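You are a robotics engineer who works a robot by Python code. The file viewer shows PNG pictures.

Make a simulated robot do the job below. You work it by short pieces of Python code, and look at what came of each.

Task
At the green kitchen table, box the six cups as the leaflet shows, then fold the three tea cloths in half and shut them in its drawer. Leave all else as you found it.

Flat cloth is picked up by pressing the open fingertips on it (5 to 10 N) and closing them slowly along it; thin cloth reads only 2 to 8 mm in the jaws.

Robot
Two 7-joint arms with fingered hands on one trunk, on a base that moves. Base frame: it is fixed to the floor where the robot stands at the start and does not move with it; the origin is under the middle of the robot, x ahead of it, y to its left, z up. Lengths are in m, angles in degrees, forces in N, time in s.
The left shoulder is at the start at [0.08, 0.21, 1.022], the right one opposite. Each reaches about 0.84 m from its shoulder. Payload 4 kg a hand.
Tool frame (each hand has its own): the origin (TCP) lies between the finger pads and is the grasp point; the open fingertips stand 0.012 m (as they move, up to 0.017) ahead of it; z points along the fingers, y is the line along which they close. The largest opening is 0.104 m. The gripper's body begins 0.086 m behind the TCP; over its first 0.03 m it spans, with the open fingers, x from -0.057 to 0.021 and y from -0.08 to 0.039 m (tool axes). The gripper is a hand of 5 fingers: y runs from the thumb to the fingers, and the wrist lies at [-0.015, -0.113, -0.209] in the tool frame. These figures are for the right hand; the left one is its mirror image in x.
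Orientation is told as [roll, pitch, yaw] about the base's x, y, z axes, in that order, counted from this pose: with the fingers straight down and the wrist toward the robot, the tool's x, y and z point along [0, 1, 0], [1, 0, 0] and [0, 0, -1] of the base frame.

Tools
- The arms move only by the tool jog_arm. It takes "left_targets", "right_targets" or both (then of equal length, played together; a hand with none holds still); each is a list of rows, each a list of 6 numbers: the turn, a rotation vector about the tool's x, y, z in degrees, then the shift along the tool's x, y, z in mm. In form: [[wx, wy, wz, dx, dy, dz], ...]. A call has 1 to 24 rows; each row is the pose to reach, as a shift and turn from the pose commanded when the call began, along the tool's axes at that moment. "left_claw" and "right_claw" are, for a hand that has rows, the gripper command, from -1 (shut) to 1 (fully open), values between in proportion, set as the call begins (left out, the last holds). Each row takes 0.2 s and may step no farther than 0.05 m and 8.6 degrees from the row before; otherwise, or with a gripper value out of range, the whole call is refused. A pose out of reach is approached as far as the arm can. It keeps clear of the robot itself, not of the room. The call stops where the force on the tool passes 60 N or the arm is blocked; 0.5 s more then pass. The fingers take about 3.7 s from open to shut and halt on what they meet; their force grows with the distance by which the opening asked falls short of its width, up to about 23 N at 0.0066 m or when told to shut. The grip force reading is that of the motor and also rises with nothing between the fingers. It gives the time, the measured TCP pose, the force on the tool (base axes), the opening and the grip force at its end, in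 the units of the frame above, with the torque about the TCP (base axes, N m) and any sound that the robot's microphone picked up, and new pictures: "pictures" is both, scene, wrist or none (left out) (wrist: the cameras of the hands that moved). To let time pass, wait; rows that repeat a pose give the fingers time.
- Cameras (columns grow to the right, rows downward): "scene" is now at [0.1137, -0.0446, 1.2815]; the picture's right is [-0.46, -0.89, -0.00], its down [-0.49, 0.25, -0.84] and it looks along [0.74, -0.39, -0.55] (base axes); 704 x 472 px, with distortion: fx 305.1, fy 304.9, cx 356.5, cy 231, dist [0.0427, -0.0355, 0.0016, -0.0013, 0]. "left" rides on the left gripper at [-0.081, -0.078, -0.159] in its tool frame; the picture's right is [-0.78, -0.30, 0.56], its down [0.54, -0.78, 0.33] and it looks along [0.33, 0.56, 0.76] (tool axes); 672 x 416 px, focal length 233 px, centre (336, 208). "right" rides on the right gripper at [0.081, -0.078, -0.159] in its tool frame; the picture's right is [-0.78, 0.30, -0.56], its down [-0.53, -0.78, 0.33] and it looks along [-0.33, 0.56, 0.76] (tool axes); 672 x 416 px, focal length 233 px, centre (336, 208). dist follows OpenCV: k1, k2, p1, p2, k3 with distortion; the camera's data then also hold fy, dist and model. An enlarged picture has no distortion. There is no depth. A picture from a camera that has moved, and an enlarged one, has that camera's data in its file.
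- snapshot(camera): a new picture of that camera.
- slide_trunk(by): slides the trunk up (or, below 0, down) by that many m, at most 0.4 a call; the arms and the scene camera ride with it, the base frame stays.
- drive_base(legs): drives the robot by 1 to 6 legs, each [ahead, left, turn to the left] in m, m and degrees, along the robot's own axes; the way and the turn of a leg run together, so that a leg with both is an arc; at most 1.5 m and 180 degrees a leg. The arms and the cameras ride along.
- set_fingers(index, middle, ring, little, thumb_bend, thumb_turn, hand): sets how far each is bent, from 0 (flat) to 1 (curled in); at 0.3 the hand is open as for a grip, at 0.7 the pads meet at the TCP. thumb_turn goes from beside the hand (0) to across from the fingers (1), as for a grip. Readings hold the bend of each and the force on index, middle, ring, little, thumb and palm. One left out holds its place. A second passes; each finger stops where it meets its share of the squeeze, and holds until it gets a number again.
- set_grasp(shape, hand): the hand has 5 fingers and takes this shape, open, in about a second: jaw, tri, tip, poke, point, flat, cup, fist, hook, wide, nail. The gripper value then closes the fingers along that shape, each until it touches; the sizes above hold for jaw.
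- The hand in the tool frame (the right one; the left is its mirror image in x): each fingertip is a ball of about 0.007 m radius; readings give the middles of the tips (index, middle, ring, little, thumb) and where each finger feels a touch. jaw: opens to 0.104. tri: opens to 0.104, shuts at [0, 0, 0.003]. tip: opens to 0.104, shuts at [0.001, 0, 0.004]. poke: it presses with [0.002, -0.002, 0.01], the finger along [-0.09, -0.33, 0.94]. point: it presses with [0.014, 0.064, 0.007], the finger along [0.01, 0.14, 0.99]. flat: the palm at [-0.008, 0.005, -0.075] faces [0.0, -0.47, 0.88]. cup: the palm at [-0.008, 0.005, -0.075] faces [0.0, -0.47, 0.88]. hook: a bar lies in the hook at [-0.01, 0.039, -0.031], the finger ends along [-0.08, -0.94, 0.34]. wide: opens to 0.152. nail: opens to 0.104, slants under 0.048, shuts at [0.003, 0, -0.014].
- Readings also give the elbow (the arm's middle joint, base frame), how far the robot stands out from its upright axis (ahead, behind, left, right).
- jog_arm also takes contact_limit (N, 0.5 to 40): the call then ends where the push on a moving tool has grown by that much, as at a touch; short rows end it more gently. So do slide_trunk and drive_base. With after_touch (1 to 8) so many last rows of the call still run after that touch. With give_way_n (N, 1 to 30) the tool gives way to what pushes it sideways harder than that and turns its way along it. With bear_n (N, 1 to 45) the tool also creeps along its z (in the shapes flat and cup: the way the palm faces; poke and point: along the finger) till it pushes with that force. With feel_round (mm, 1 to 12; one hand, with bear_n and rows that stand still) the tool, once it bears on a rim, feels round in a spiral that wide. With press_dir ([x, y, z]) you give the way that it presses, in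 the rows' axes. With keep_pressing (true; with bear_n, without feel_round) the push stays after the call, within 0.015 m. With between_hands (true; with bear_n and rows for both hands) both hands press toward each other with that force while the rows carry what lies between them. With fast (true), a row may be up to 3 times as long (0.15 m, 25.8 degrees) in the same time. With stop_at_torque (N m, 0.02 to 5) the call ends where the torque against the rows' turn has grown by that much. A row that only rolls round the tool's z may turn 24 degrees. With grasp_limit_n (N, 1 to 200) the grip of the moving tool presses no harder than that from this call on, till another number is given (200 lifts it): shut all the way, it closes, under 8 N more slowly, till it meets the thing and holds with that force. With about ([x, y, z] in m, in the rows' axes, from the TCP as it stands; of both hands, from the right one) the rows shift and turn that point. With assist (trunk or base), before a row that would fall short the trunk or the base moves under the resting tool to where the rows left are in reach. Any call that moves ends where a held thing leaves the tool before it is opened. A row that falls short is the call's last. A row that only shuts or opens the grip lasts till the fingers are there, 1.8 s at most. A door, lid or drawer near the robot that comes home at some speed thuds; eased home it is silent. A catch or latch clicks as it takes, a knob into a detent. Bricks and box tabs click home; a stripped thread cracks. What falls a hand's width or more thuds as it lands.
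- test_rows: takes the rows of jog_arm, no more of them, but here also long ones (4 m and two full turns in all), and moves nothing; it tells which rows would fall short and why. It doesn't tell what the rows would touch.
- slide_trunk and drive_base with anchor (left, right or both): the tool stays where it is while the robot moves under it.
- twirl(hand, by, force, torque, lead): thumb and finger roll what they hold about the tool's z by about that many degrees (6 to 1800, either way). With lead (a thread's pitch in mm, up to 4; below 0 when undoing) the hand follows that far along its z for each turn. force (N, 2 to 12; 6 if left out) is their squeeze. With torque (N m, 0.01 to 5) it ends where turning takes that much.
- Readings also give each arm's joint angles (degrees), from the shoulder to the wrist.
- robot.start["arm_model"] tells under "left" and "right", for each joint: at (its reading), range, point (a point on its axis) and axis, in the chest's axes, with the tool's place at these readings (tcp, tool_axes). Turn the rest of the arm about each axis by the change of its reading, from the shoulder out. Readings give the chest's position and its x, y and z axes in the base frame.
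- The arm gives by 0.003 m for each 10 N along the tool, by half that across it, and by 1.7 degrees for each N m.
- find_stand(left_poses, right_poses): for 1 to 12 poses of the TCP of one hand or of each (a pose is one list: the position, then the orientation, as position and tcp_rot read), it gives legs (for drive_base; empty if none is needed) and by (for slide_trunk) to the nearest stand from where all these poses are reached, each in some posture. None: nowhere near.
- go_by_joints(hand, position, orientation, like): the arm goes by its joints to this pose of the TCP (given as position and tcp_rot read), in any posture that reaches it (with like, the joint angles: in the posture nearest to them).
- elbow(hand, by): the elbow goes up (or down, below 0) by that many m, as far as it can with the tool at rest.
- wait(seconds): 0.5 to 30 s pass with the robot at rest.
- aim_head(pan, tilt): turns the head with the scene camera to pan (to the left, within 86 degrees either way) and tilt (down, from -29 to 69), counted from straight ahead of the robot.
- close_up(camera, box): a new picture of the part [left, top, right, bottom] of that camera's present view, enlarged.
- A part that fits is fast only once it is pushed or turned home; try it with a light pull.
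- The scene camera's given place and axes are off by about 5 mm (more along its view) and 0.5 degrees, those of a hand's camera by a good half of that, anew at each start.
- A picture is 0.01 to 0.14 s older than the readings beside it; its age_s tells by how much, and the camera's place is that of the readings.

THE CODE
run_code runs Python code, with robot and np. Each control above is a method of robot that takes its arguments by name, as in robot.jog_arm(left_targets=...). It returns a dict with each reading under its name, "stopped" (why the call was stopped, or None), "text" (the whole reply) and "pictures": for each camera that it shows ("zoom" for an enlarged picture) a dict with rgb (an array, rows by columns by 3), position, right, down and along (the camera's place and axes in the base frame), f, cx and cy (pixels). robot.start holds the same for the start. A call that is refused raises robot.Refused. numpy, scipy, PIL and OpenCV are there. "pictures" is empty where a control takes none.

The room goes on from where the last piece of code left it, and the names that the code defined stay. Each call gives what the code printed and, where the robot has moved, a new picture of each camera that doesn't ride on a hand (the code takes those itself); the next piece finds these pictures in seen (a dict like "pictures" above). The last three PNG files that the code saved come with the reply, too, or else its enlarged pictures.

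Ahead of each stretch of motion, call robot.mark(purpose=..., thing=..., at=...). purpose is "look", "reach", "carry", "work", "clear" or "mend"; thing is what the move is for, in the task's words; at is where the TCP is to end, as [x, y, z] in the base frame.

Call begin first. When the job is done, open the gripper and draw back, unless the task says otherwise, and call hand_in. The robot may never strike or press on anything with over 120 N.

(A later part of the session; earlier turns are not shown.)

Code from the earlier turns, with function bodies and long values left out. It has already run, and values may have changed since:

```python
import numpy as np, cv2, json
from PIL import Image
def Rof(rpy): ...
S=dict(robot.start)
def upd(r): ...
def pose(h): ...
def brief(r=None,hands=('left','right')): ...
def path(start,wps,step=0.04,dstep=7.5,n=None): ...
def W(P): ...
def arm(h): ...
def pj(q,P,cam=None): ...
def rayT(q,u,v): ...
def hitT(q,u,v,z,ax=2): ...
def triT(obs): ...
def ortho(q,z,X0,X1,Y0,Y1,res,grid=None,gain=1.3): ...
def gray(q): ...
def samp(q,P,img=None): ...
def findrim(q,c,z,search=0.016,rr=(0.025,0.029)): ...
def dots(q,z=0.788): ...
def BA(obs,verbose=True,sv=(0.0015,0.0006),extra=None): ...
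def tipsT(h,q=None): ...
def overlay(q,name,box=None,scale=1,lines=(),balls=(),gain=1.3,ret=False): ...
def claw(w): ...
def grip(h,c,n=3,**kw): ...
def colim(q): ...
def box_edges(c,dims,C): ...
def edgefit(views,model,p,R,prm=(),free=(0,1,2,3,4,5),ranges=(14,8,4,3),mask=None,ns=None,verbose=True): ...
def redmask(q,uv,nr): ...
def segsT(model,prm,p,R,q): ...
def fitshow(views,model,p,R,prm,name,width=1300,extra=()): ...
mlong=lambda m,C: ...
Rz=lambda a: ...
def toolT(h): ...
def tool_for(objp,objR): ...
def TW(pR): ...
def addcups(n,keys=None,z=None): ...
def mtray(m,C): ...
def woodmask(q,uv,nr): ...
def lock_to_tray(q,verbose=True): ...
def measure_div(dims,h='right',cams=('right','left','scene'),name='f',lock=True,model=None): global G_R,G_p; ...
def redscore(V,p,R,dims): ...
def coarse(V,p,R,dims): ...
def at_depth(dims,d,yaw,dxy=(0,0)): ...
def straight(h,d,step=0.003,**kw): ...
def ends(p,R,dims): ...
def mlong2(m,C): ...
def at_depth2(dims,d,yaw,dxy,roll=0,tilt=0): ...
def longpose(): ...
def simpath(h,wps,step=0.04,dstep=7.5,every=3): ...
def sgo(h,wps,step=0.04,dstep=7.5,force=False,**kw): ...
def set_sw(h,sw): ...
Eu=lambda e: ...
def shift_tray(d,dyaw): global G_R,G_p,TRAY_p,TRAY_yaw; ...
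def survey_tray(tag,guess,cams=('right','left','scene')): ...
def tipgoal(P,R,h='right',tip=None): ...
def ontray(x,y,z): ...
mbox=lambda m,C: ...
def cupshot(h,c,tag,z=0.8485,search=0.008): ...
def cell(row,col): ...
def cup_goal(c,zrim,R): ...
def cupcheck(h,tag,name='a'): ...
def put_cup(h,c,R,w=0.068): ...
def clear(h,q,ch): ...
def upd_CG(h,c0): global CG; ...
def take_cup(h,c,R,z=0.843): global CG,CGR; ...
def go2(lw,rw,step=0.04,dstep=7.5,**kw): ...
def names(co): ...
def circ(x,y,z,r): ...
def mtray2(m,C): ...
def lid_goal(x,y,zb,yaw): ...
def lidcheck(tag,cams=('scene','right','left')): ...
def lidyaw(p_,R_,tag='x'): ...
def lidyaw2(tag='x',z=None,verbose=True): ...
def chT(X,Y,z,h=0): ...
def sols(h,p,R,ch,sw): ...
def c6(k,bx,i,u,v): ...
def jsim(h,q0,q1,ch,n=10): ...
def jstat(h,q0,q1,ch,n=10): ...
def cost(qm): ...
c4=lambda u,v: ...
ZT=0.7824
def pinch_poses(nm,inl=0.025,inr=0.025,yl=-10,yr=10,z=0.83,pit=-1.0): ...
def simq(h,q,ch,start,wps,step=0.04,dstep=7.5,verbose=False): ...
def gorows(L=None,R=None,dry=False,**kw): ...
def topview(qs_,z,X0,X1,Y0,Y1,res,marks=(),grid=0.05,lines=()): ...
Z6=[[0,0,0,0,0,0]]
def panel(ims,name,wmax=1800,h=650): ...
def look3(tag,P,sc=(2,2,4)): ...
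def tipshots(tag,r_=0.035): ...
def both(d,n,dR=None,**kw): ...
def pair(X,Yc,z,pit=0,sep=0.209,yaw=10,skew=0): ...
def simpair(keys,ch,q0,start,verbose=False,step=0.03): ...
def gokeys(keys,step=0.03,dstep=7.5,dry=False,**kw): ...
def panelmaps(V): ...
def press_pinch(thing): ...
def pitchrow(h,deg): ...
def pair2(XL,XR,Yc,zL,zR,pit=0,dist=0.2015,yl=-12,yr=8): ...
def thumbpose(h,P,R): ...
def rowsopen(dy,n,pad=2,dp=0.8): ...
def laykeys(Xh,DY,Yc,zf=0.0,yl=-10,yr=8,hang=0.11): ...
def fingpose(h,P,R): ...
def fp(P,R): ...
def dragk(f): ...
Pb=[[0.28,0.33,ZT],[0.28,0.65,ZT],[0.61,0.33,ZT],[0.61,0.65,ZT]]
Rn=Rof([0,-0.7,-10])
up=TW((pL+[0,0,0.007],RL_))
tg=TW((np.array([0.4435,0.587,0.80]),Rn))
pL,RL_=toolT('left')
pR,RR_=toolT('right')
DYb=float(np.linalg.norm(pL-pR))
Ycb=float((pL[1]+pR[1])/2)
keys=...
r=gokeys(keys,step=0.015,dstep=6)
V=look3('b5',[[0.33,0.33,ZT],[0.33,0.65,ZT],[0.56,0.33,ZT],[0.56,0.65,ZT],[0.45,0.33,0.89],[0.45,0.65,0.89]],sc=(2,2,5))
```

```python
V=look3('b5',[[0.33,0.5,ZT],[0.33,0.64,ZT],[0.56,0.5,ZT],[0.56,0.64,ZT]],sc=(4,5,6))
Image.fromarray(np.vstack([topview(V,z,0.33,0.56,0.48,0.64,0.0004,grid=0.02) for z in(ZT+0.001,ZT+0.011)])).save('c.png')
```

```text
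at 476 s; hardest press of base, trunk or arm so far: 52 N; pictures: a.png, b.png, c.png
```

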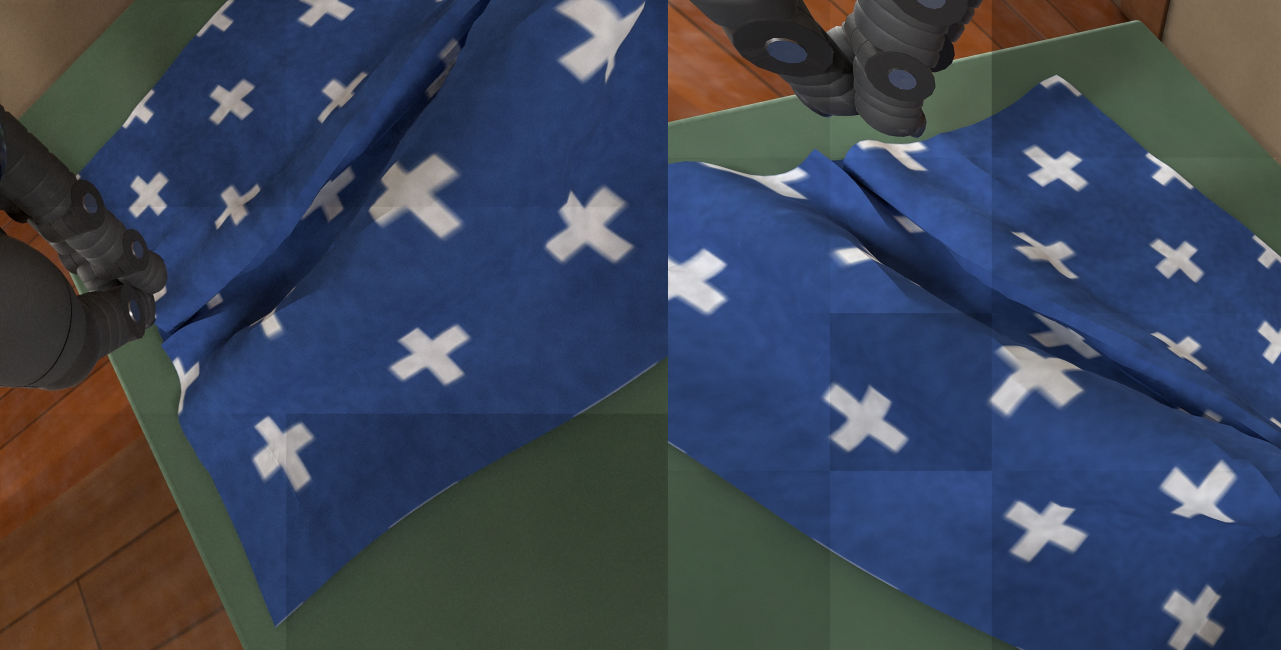

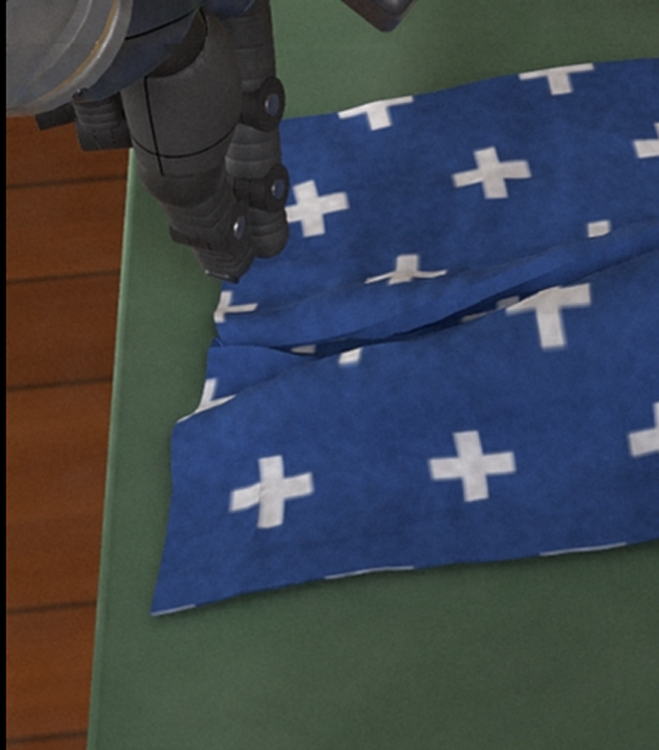

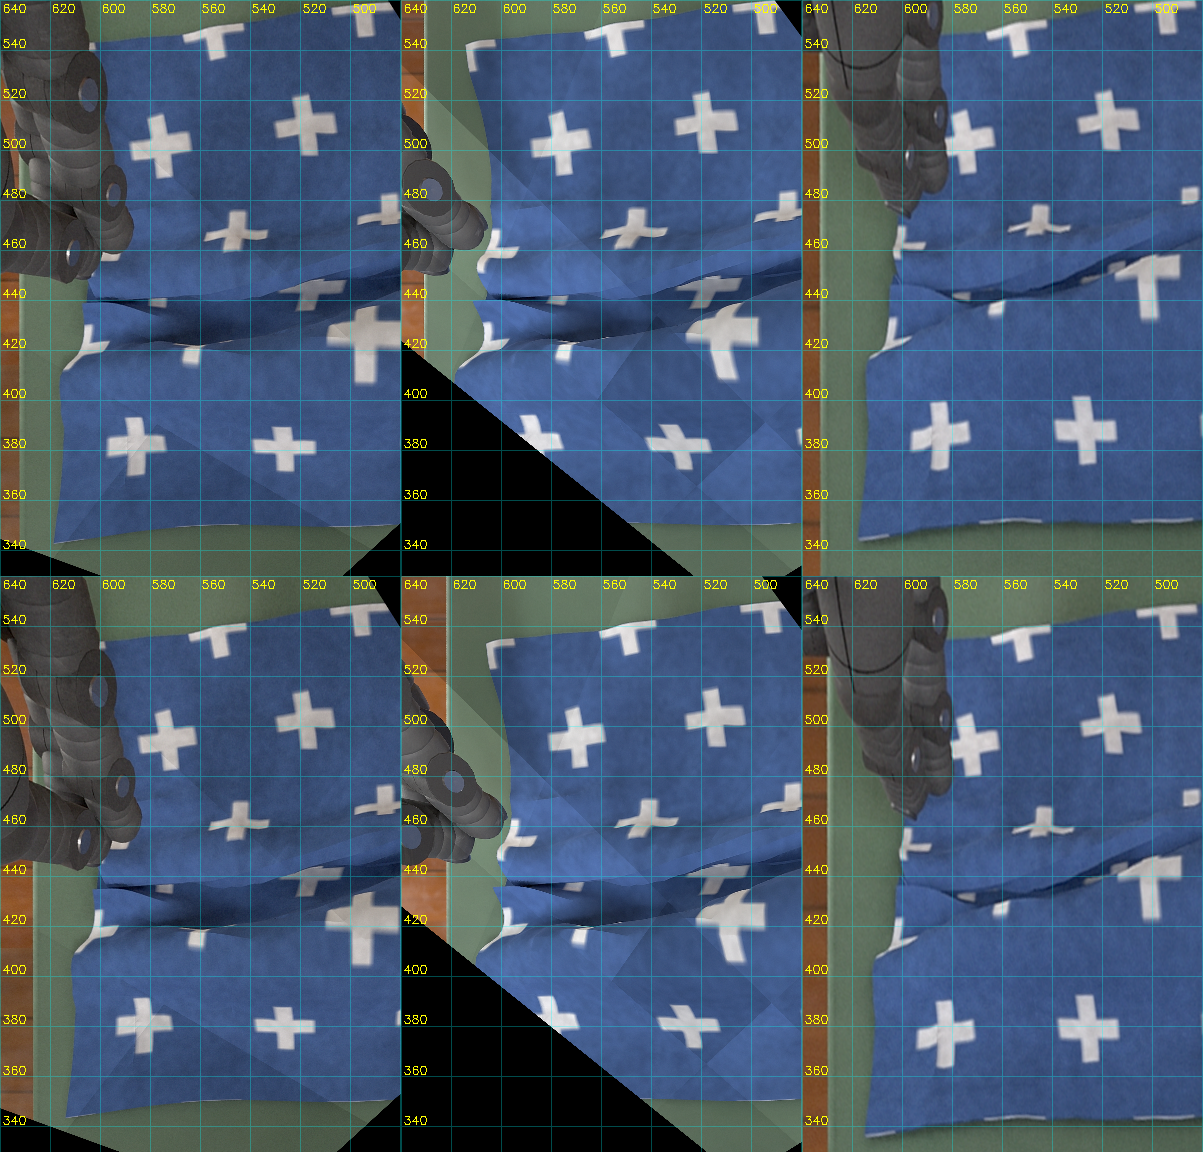

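```python
robot.mark(purpose="mend",thing="blue tea cloth",at=list(W([0.36,0.57,0.80])))
tt=np.array([0,-0.033,0.003])
def tp(P,R): return (np.array(P)-R@tt,R)
Rn=Rof([0,-14,-8])
ks=[tp([0.395,0.592,0.83],Rof([0,-7,-9])),tp([0.383,0.593,0.815],Rn),tp([0.383,0.593,0.7945],Rn)]
ps=path(pose('left'),[TW(k) for k in ks],0.008,2.5); print(len(ps),simpath('left',[TW(k) for k in ks],0.02,6,0))
r=gorows(ps,None,left_claw=claw(0.05))
if r['stopped'] is None:
    print(tipsT('left')[[0,1,4]])
    p0,R0_=toolT('left')
    L=[TW((p0,R0_))]*4+[TW((p0+np.array([-0.054,-0.016,0])*f,Rz(10*f)@R0_)) for f in(0.08,0.22,0.4,0.58,0.76,0.9,1)]
    r=gorows(L,None,bear_n=6,press_dir=[0,-0.24,0.97])
    print(tipsT('left')[[0,1,4]])
Pb2=[[0.26,0.33,ZT],[0.26,0.65,ZT],[0.58,0.33,ZT],[0.58,0.65,ZT]]
V=look3('b6',Pb2,sc=(2,2,5))
Image.fromarray(topview(V,ZT+0.001,0.26,0.60,0.33,0.65,0.0005,marks=list(tipsT('left')[[0,1,4]])+list(tipsT('right')[[0,1,4]]))).save('c.png')
```

```text
8 {'clear': (0.174, 'hand-wall'), 'err': 0.0, 'margin': 50, 'j6': 37, 'jump': 11, 'sw': 81, 'n': 4, 'ok': True}
every row is in reach
left p [0.9008, -0.8134, 0.8051] rot [0.0, -13.9, 175.5] F [-0.7, 0.3, 0.4] w 0.0497 gf 0.0 ff [0.1, 0.0, 0.0, 0.0, 0.1, 0.1]
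  > left joints allow a turn about the tool's z of: [20.0, -100.0]
  > hardest press of base, trunk or arm so far: 52 N
  > stops so far: 1
left T [0.4136 0.5889 0.8051] [  0.  -13.9  -8.1] q [ 28.4  66.3 -93.4  64.6  29.  -37.6  54.6] sw 79 elbow [0.04 0.82 1.04] (0.206, 'hand-wall')
[[0.4434 0.5759 0.8092]
 [0.4464 0.5941 0.809 ]
 [0.3831 0.5937 0.7945]]
every row is in reach
left p [0.9514, -0.7958, 0.7999] rot [0.0, -14.4, -174.3] F [-4.0, -1.5, 8.2] w 0.0492 gf 0.1 ff [0.0, 0.0, 0.0, 0.1, 2.7, 0.0]
  > left_touch: [-, -, -, -, [-0.0026, -0.034, 0.0119]]
  > left joints allow a turn about the tool's z of: [40.0, -110.0]
  > hardest press of base, trunk or arm so far: 52 N
  > stops so far: 1
left T [0.362  0.5744 0.7999] [  0.  -14.4   2.1] q [ 29.9  58.4 -91.1  77.2  11.3 -55.5  70. ] sw 70 elbow [0.01 0.82 1.01] (0.262, 'hand-wall')
[[0.3936 0.5669 0.8043]
 [0.3933 0.5854 0.804 ]
 [0.333  0.5733 0.7899]]
at 480 s; hardest press of base, trunk or arm so far: 52 N; pictures: scene, a.png, b.png, c.png
```

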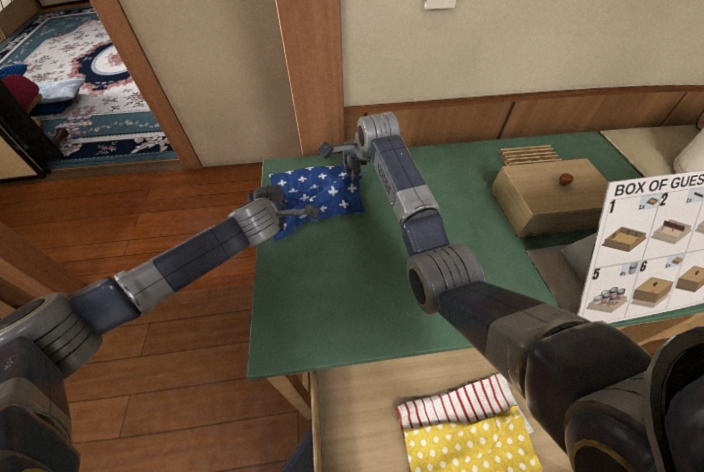

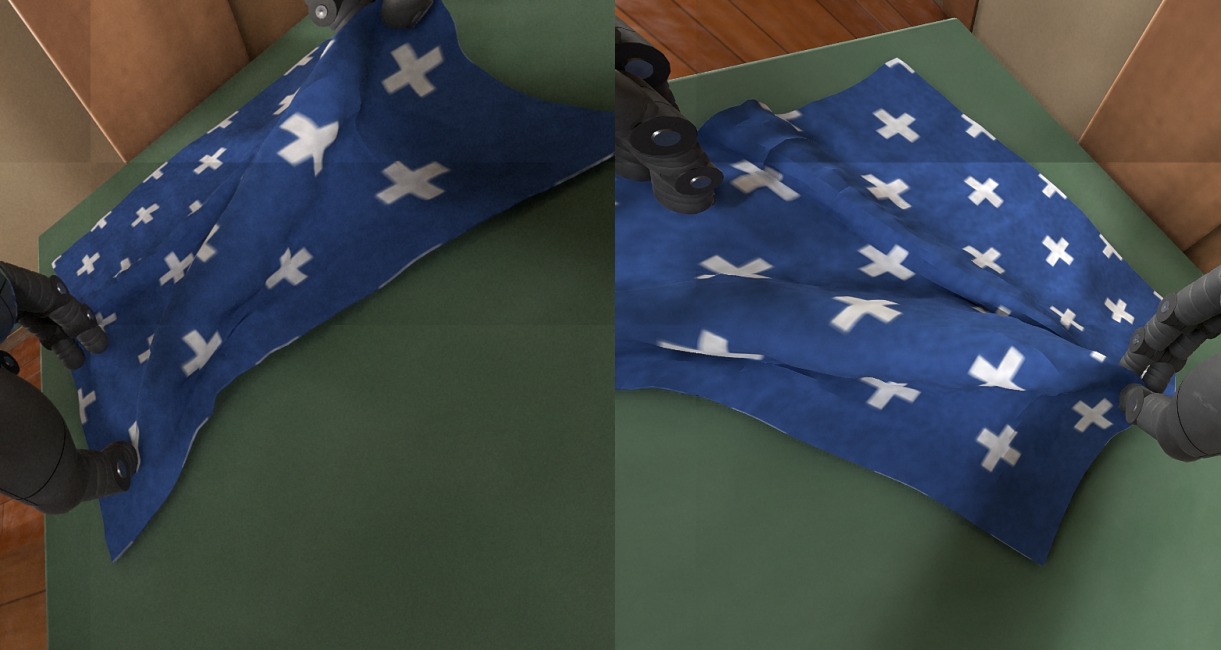

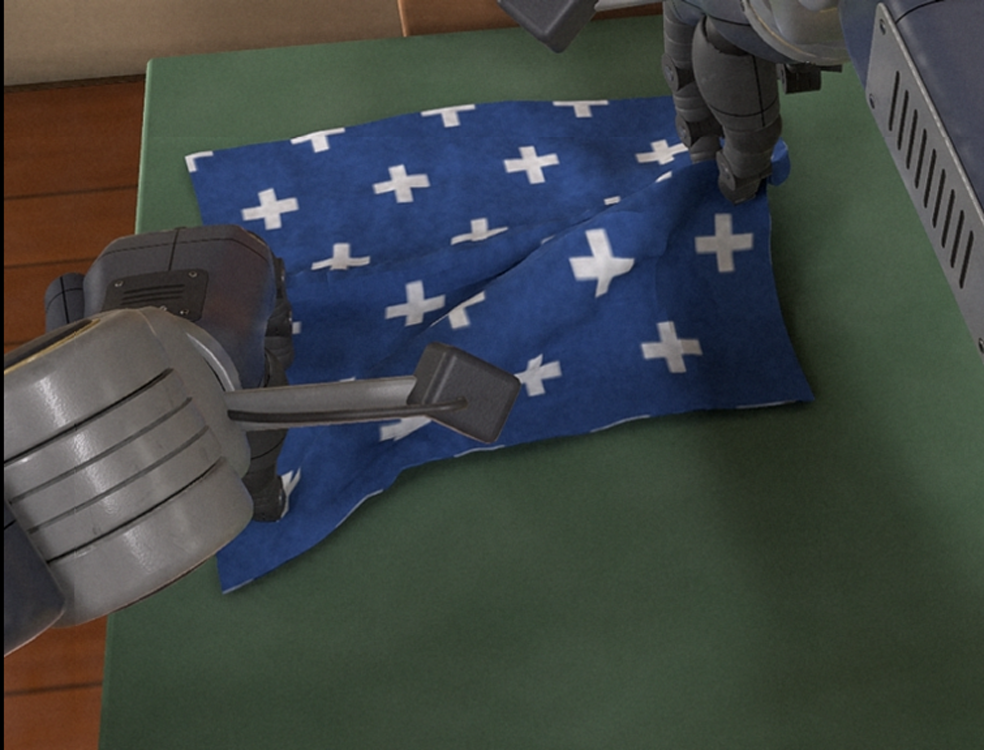

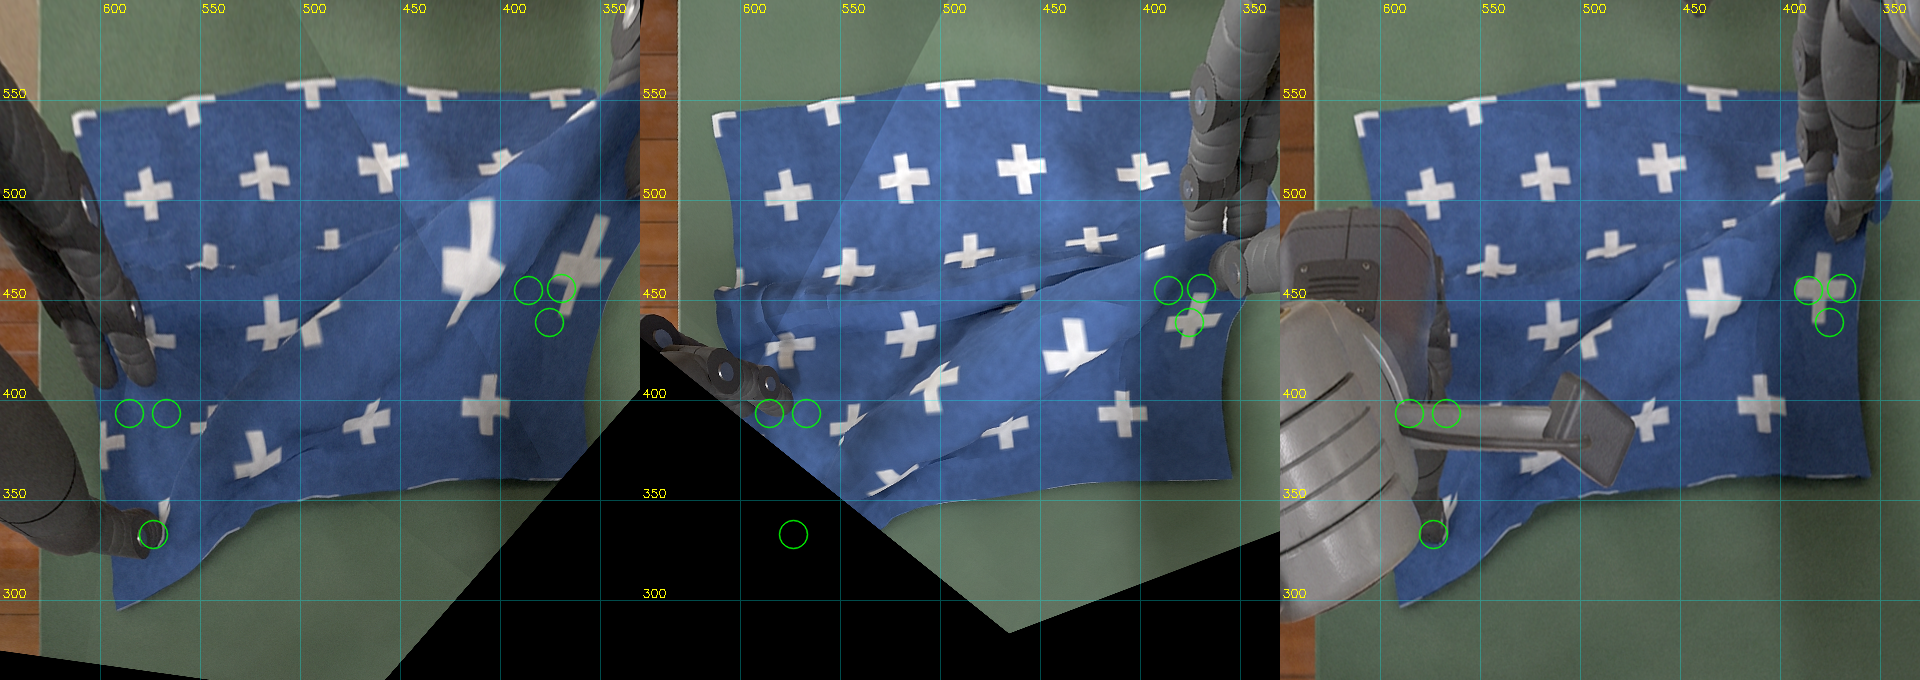

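```python
robot.mark(purpose="mend",thing="blue tea cloth",at=list(W([0.427,0.578,0.793])))
p0,R0_=toolT('left')
ks=[(p0+[0,0,0.018],R0_),(np.array([0.395,0.577,0.832]),Rof([0,-7,-3])),(np.array([0.427,0.578,0.826]),Rof([0,-0.6,-6]))]
ps=path(pose('left'),[TW(k) for k in ks],0.018,5); print(len(ps),simpath('left',[TW(k) for k in ks],0.02,6,0))
r=gorows(ps,None)
V=look3('b7',[[0.29,0.5,ZT],[0.29,0.64,ZT],[0.56,0.5,ZT],[0.56,0.64,ZT]],sc=(4,5,6))
Image.fromarray(np.vstack([topview(V,z,0.29,0.56,0.44,0.64,0.0004,grid=0.02,marks=list(tipsT('left')[[0,1,4]])) for z in(ZT+0.001,ZT+0.013)])).save('c.png')
```

```text
5 {'clear': (0.172, 'hand-wall'), 'err': 0.0, 'margin': 48, 'j6': 50, 'jump': 10, 'sw': 77, 'n': 5, 'ok': True}
every row is in reach
left p [0.8882, -0.8017, 0.8199] rot [-0.1, -0.2, 177.4] F [0.7, 0.0, 0.3] w 0.0511 gf 0.1 ff [0.0, 0.1, 0.0, 0.0, 0.1, 0.0]
  > left joints allow a turn about the tool's z of: [50.0, -60.0]
  > hardest press of base, trunk or arm so far: 52 N
  > stops so far: 1
left T [0.4254 0.5764 0.8199] [-0.1 -0.2 -6.2] q [ 17.2  70.9 -83.2  49.9  50.8 -50.2  34.6] sw 76 elbow [0.07 0.78 1.06] (0.174, 'hand-wall')
at 483 s; hardest press of base, trunk or arm so far: 52 N; pictures: scene, a.png, b.png, c.png
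```

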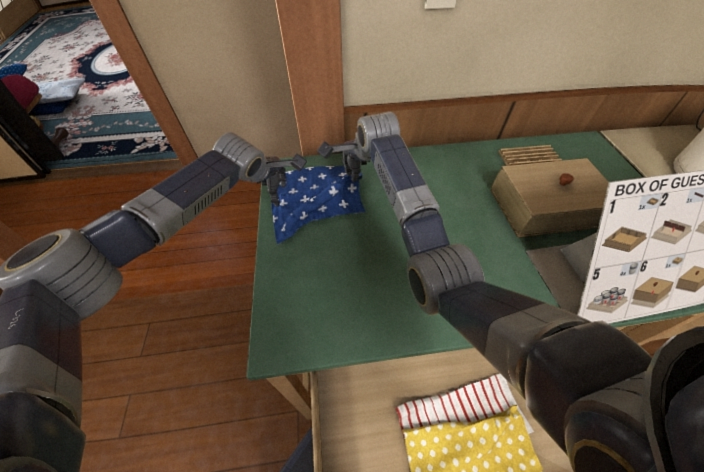

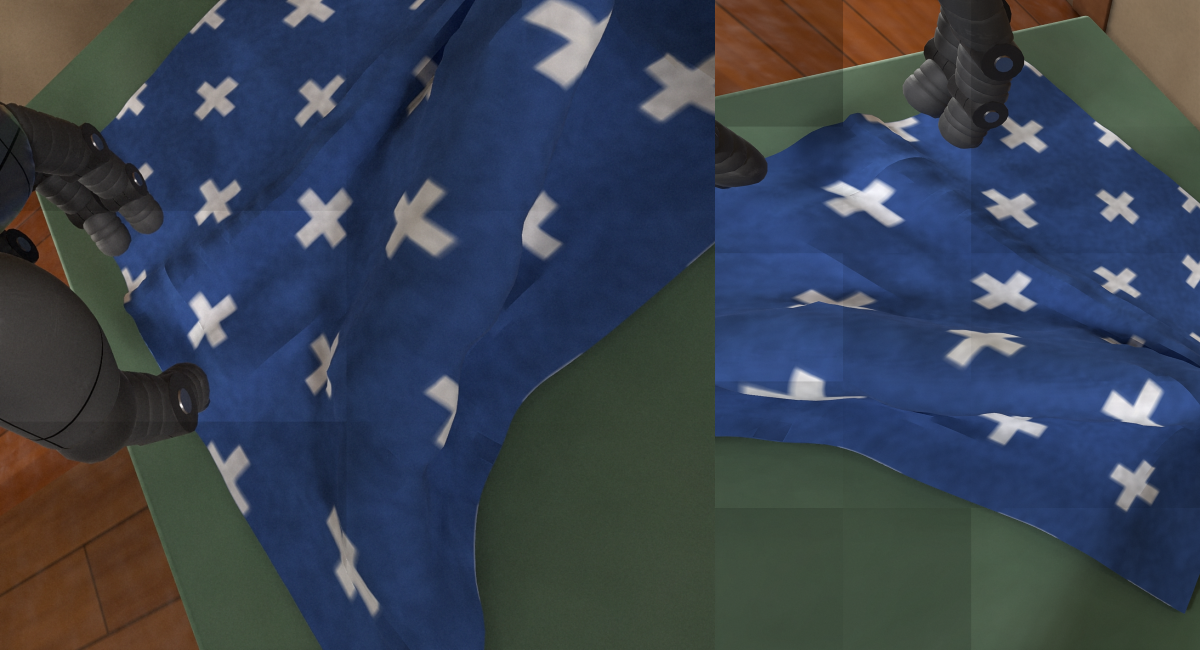

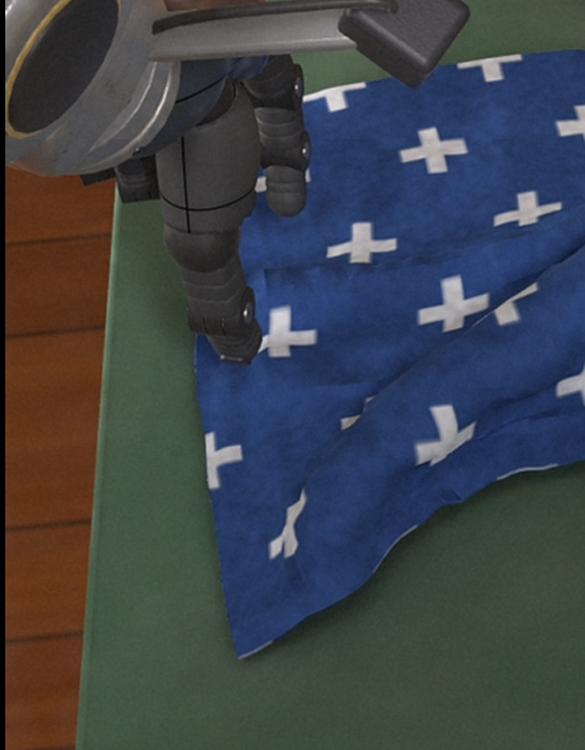

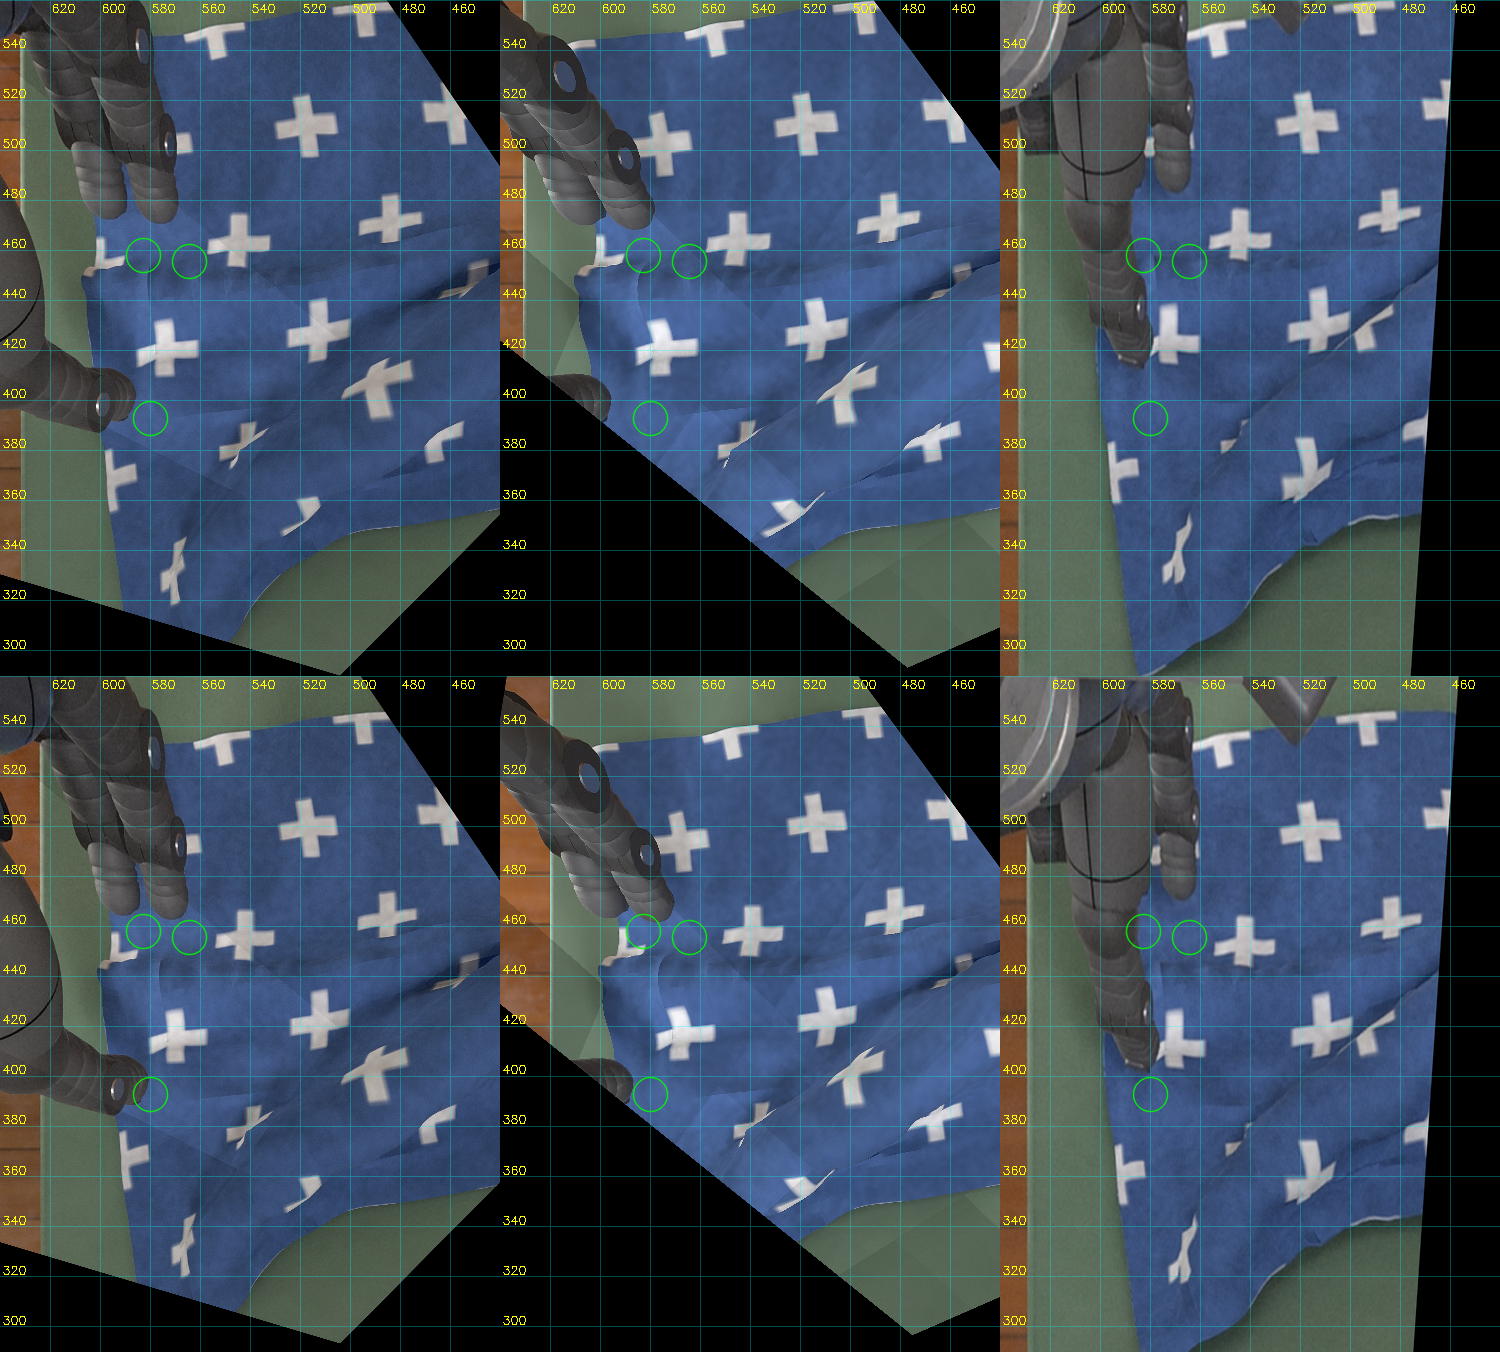

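```python
ks=[(np.array([0.426,0.578,0.7985]),Rof([0,-0.6,-6]))]
r=gorows(path(pose('left'),[TW(k) for k in ks],0.011,5),None)
r=upd(robot.jog_arm(left_targets=Z6*7,bear_n=7,keep_pressing=True)); brief(r,('left',)); arm('left'); print(tipsT('left')[[0,1,4]])
```

```text
every row is in reach
left p [0.8881, -0.8024, 0.7988] rot [-0.1, -0.6, 177.4] F [0.3, -1.0, 1.1] w 0.0511 gf 0.1 ff [0.1, 0.0, 0.0, 0.0, 0.1, 0.1]
  > left joints allow a turn about the tool's z of: [50.0, -60.0]
  > hardest press of base, trunk or arm so far: 52 N
  > stops so far: 1
left T [0.4256 0.5771 0.7988] [-0.1 -0.6 -6.2] q [ 16.7  68.7 -83.5  48.2  49.1 -47.4  34.8] sw 75 elbow [0.06 0.78 1.05] (0.175, 'hand-wall')
left p [0.8879, -0.8023, 0.7927] rot [-0.1, -0.5, 177.3] F [1.1, -0.7, 7.2] w 0.0511 gf 0.0 ff [0.1, 0.0, 0.0, 0.0, 0.1, 0.0]
  > left_mean force: [0.51, -0.57, 4.37]
  > left_still pressing with: 7
  > right_mean force: [-0.98, -0.93, 0.35]
  > left joints allow a turn about the tool's z of: [50.0, -60.0]
  > hardest press of base, trunk or arm so far: 52 N
  > stops so far: 1
left T [0.4257 0.577  0.7927] [-0.1 -0.5 -6.3] q [ 16.1  68.1 -83.2  46.7  49.2 -46.6  34.1] sw 75 elbow [0.06 0.77 1.05] (0.174, 'hand-wall')
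[[0.456  0.5649 0.7895]
 [0.4585 0.5832 0.7891]
 [0.3932 0.5804 0.79  ]]
at 485 s; hardest press of base, trunk or arm so far: 52 N; pictures: scene
```

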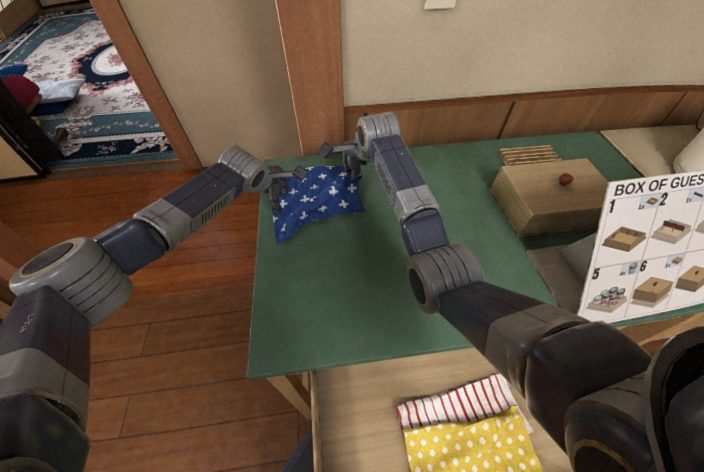

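```python
robot.mark(purpose="work",thing="blue tea cloth",at=list(W([0.435,0.578,0.93])))
r=upd(robot.jog_arm(left_targets=[[-0.25,0,0,0,0,0]]*10,bear_n=7,left_claw=-1,grasp_limit_n=15)); brief(r); arm('left')
print(tipsT('left')[[0,1,4]])
V=look3('b8',[[0.29,0.48,ZT],[0.29,0.64,ZT],[0.56,0.48,ZT],[0.56,0.64,ZT],[0.43,0.6,0.85]],sc=(4,5,6))
Image.fromarray(topview(V,ZT+0.001,0.29,0.56,0.44,0.64,0.0004,grid=0.02,marks=list(tipsT('left')[[0,1,4]]))).save('c.png')
```

```text
left p [0.8863, -0.8024, 0.7932] rot [-0.2, -0.9, 177.3] F [-2.8, -0.3, 7.8] w 0.0144 gf 6.2 ff [0.0, 0.1, 0.1, 0.0, 0.0, 0.0]
right p [0.8545, -0.6031, 0.8324] rot [-0.2, -0.2, -166.4] F [-1.0, -1.1, 0.5] w 0.0072 gf 15.2 ff [0.0, 0.1, 0.1, 0.0, 0.0, 0.1]
  > left_mean force: [0.09, -0.19, 6.78]
  > right_mean force: [-0.91, -1.07, 0.46]
  > left joints allow a turn about the tool's z of: [50.0, -60.0]
  > hardest press of base, trunk or arm so far: 52 N
  > stops so far: 1
left T [0.4274 0.577  0.7932] [-0.2 -0.9 -6.3] q [ 16.2  68.1 -83.2  46.9  48.8 -46.2  34.3] sw 75 elbow [0.06 0.77 1.05] (0.173, 'hand-wall')
[[0.4278 0.5684 0.7892]
 [0.4332 0.5859 0.788 ]
 [0.3931 0.5805 0.7893]]
at 488 s; hardest press of base, trunk or arm so far: 52 N; pictures: scene, a.png, b.png, c.png
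```

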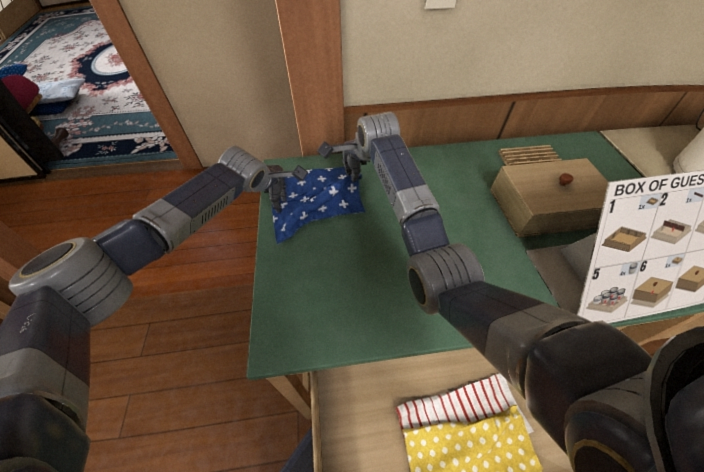

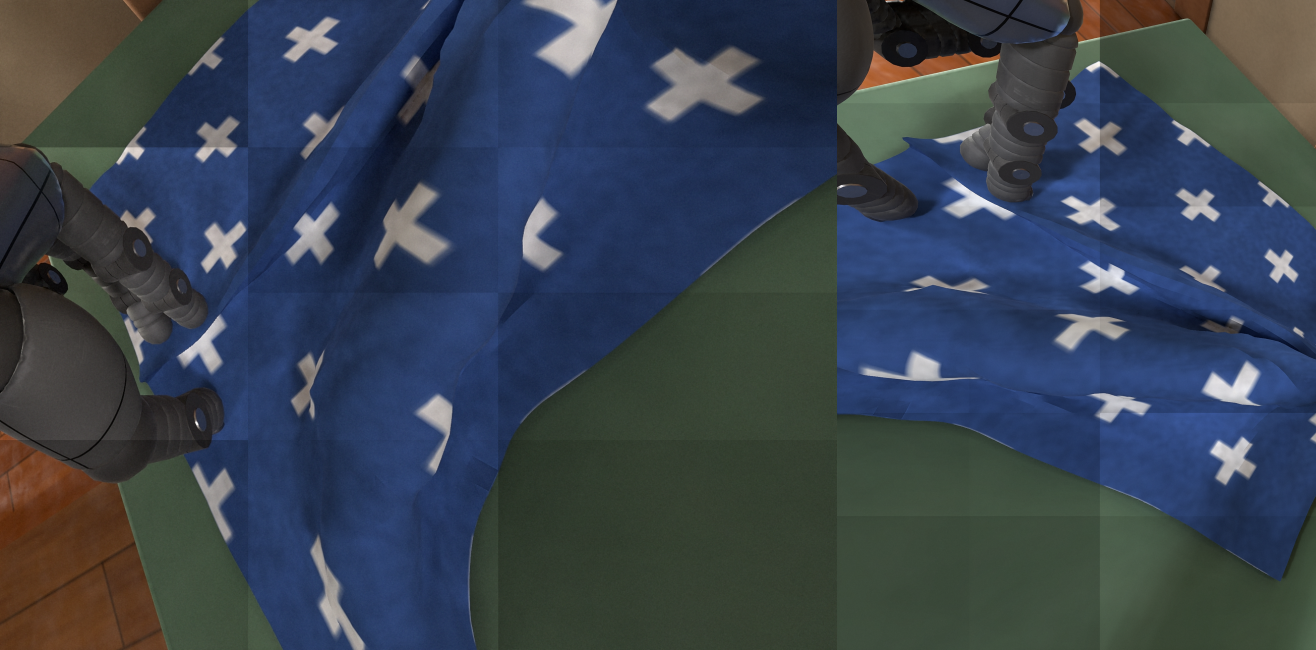

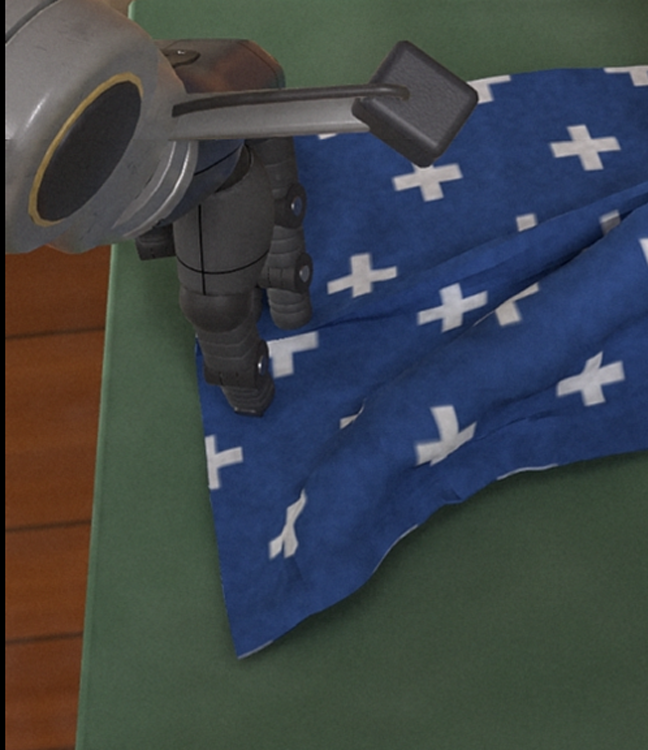

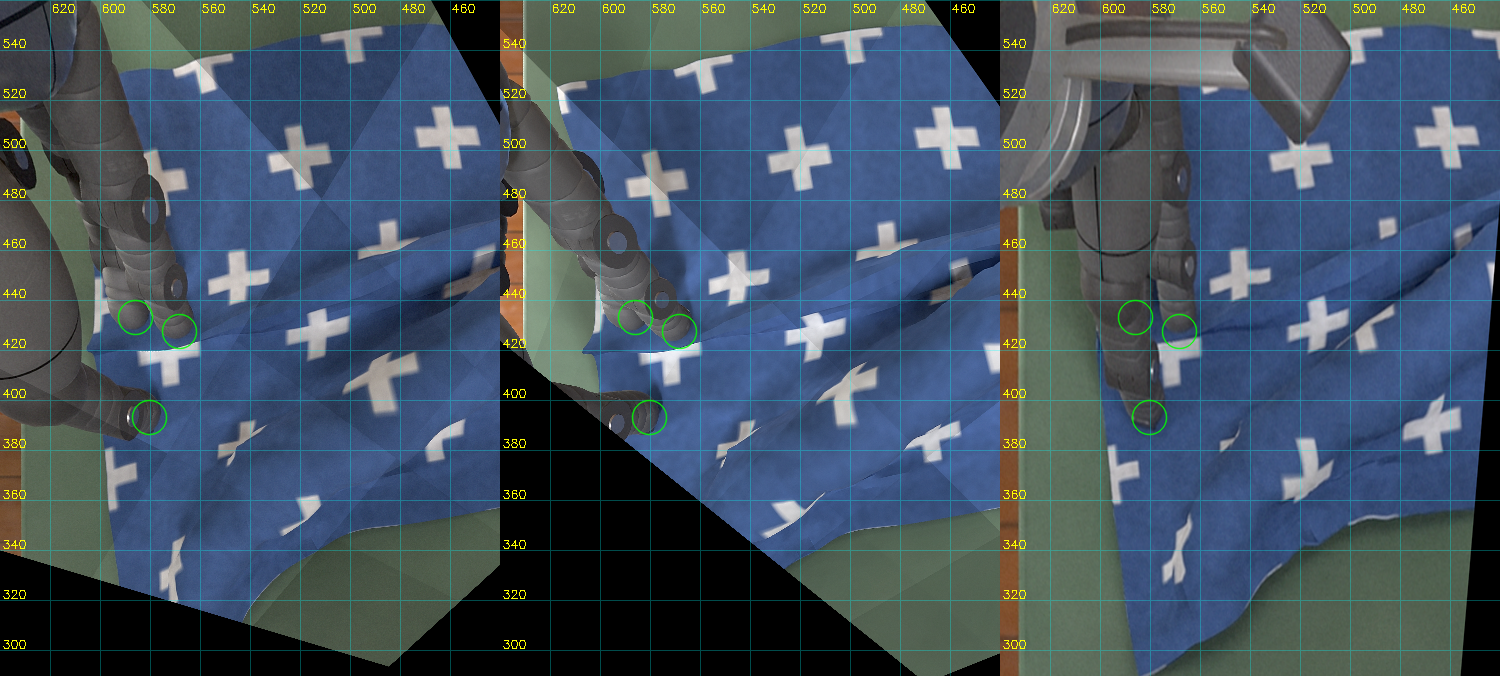

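```python
print(S['left_bend'],S['left_fingertips'])
r=upd(robot.jog_arm(left_targets=Z6*7,bear_n=5,left_claw=-1,grasp_limit_n=15)); brief(r); arm('left')
print(tipsT('left')[[0,1,4]])
V=look3('b9',[[0.29,0.48,ZT],[0.29,0.64,ZT],[0.56,0.48,ZT],[0.56,0.64,ZT],[0.43,0.6,0.85]],sc=(4,5,6))
Image.fromarray(topview(V,ZT+0.001,0.29,0.56,0.44,0.64,0.0004,grid=0.02,marks=list(tipsT('left')[[0,1,4]]))).save('c.png')
```

```text
[0.7, 0.7, 0.95, 0.96, 0.55, 1.0] [[-0.0085, 0.0013, 0.0041], [0.0095, 0.0048, 0.0052], [0.0242, -0.0069, -0.0552], [0.0354, -0.008, -0.0622], [-0.0002, -0.0345, 0.0034]]
left p [0.889, -0.8029, 0.7909] rot [-0.2, -0.6, 177.4] F [1.8, -0.6, 4.2] w 0.0 gf 14.6 ff [0.1, 0.1, 0.0, 0.0, 0.0, 0.0]
right p [0.8546, -0.6031, 0.8326] rot [-0.2, -0.2, -166.4] F [-0.4, -0.3, 0.8] w 0.0072 gf 14.7 ff [0.1, 0.0, 0.0, 0.0, 0.1, 0.0]
  > left_mean force: [1.9, -1.05, 4.74]
  > right_mean force: [-0.51, -0.58, 0.62]
  > left joints allow a turn about the tool's z of: [50.0, -60.0]
  > hardest press of base, trunk or arm so far: 52 N
  > stops so far: 1
left T [0.4247 0.5776 0.7909] [-0.2 -0.6 -6.2] q [ 16.4  67.9 -83.3  47.2  48.6 -46.5  34.5] sw 75 elbow [0.06 0.77 1.05] (0.175, 'hand-wall')
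[[0.4195 0.5715 0.7888]
 [0.4178 0.5878 0.7905]
 [0.4123 0.5784 0.7894]]
at 490 s; hardest press of base, trunk or arm so far: 52 N; pictures: scene, a.png, b.png, c.png
```

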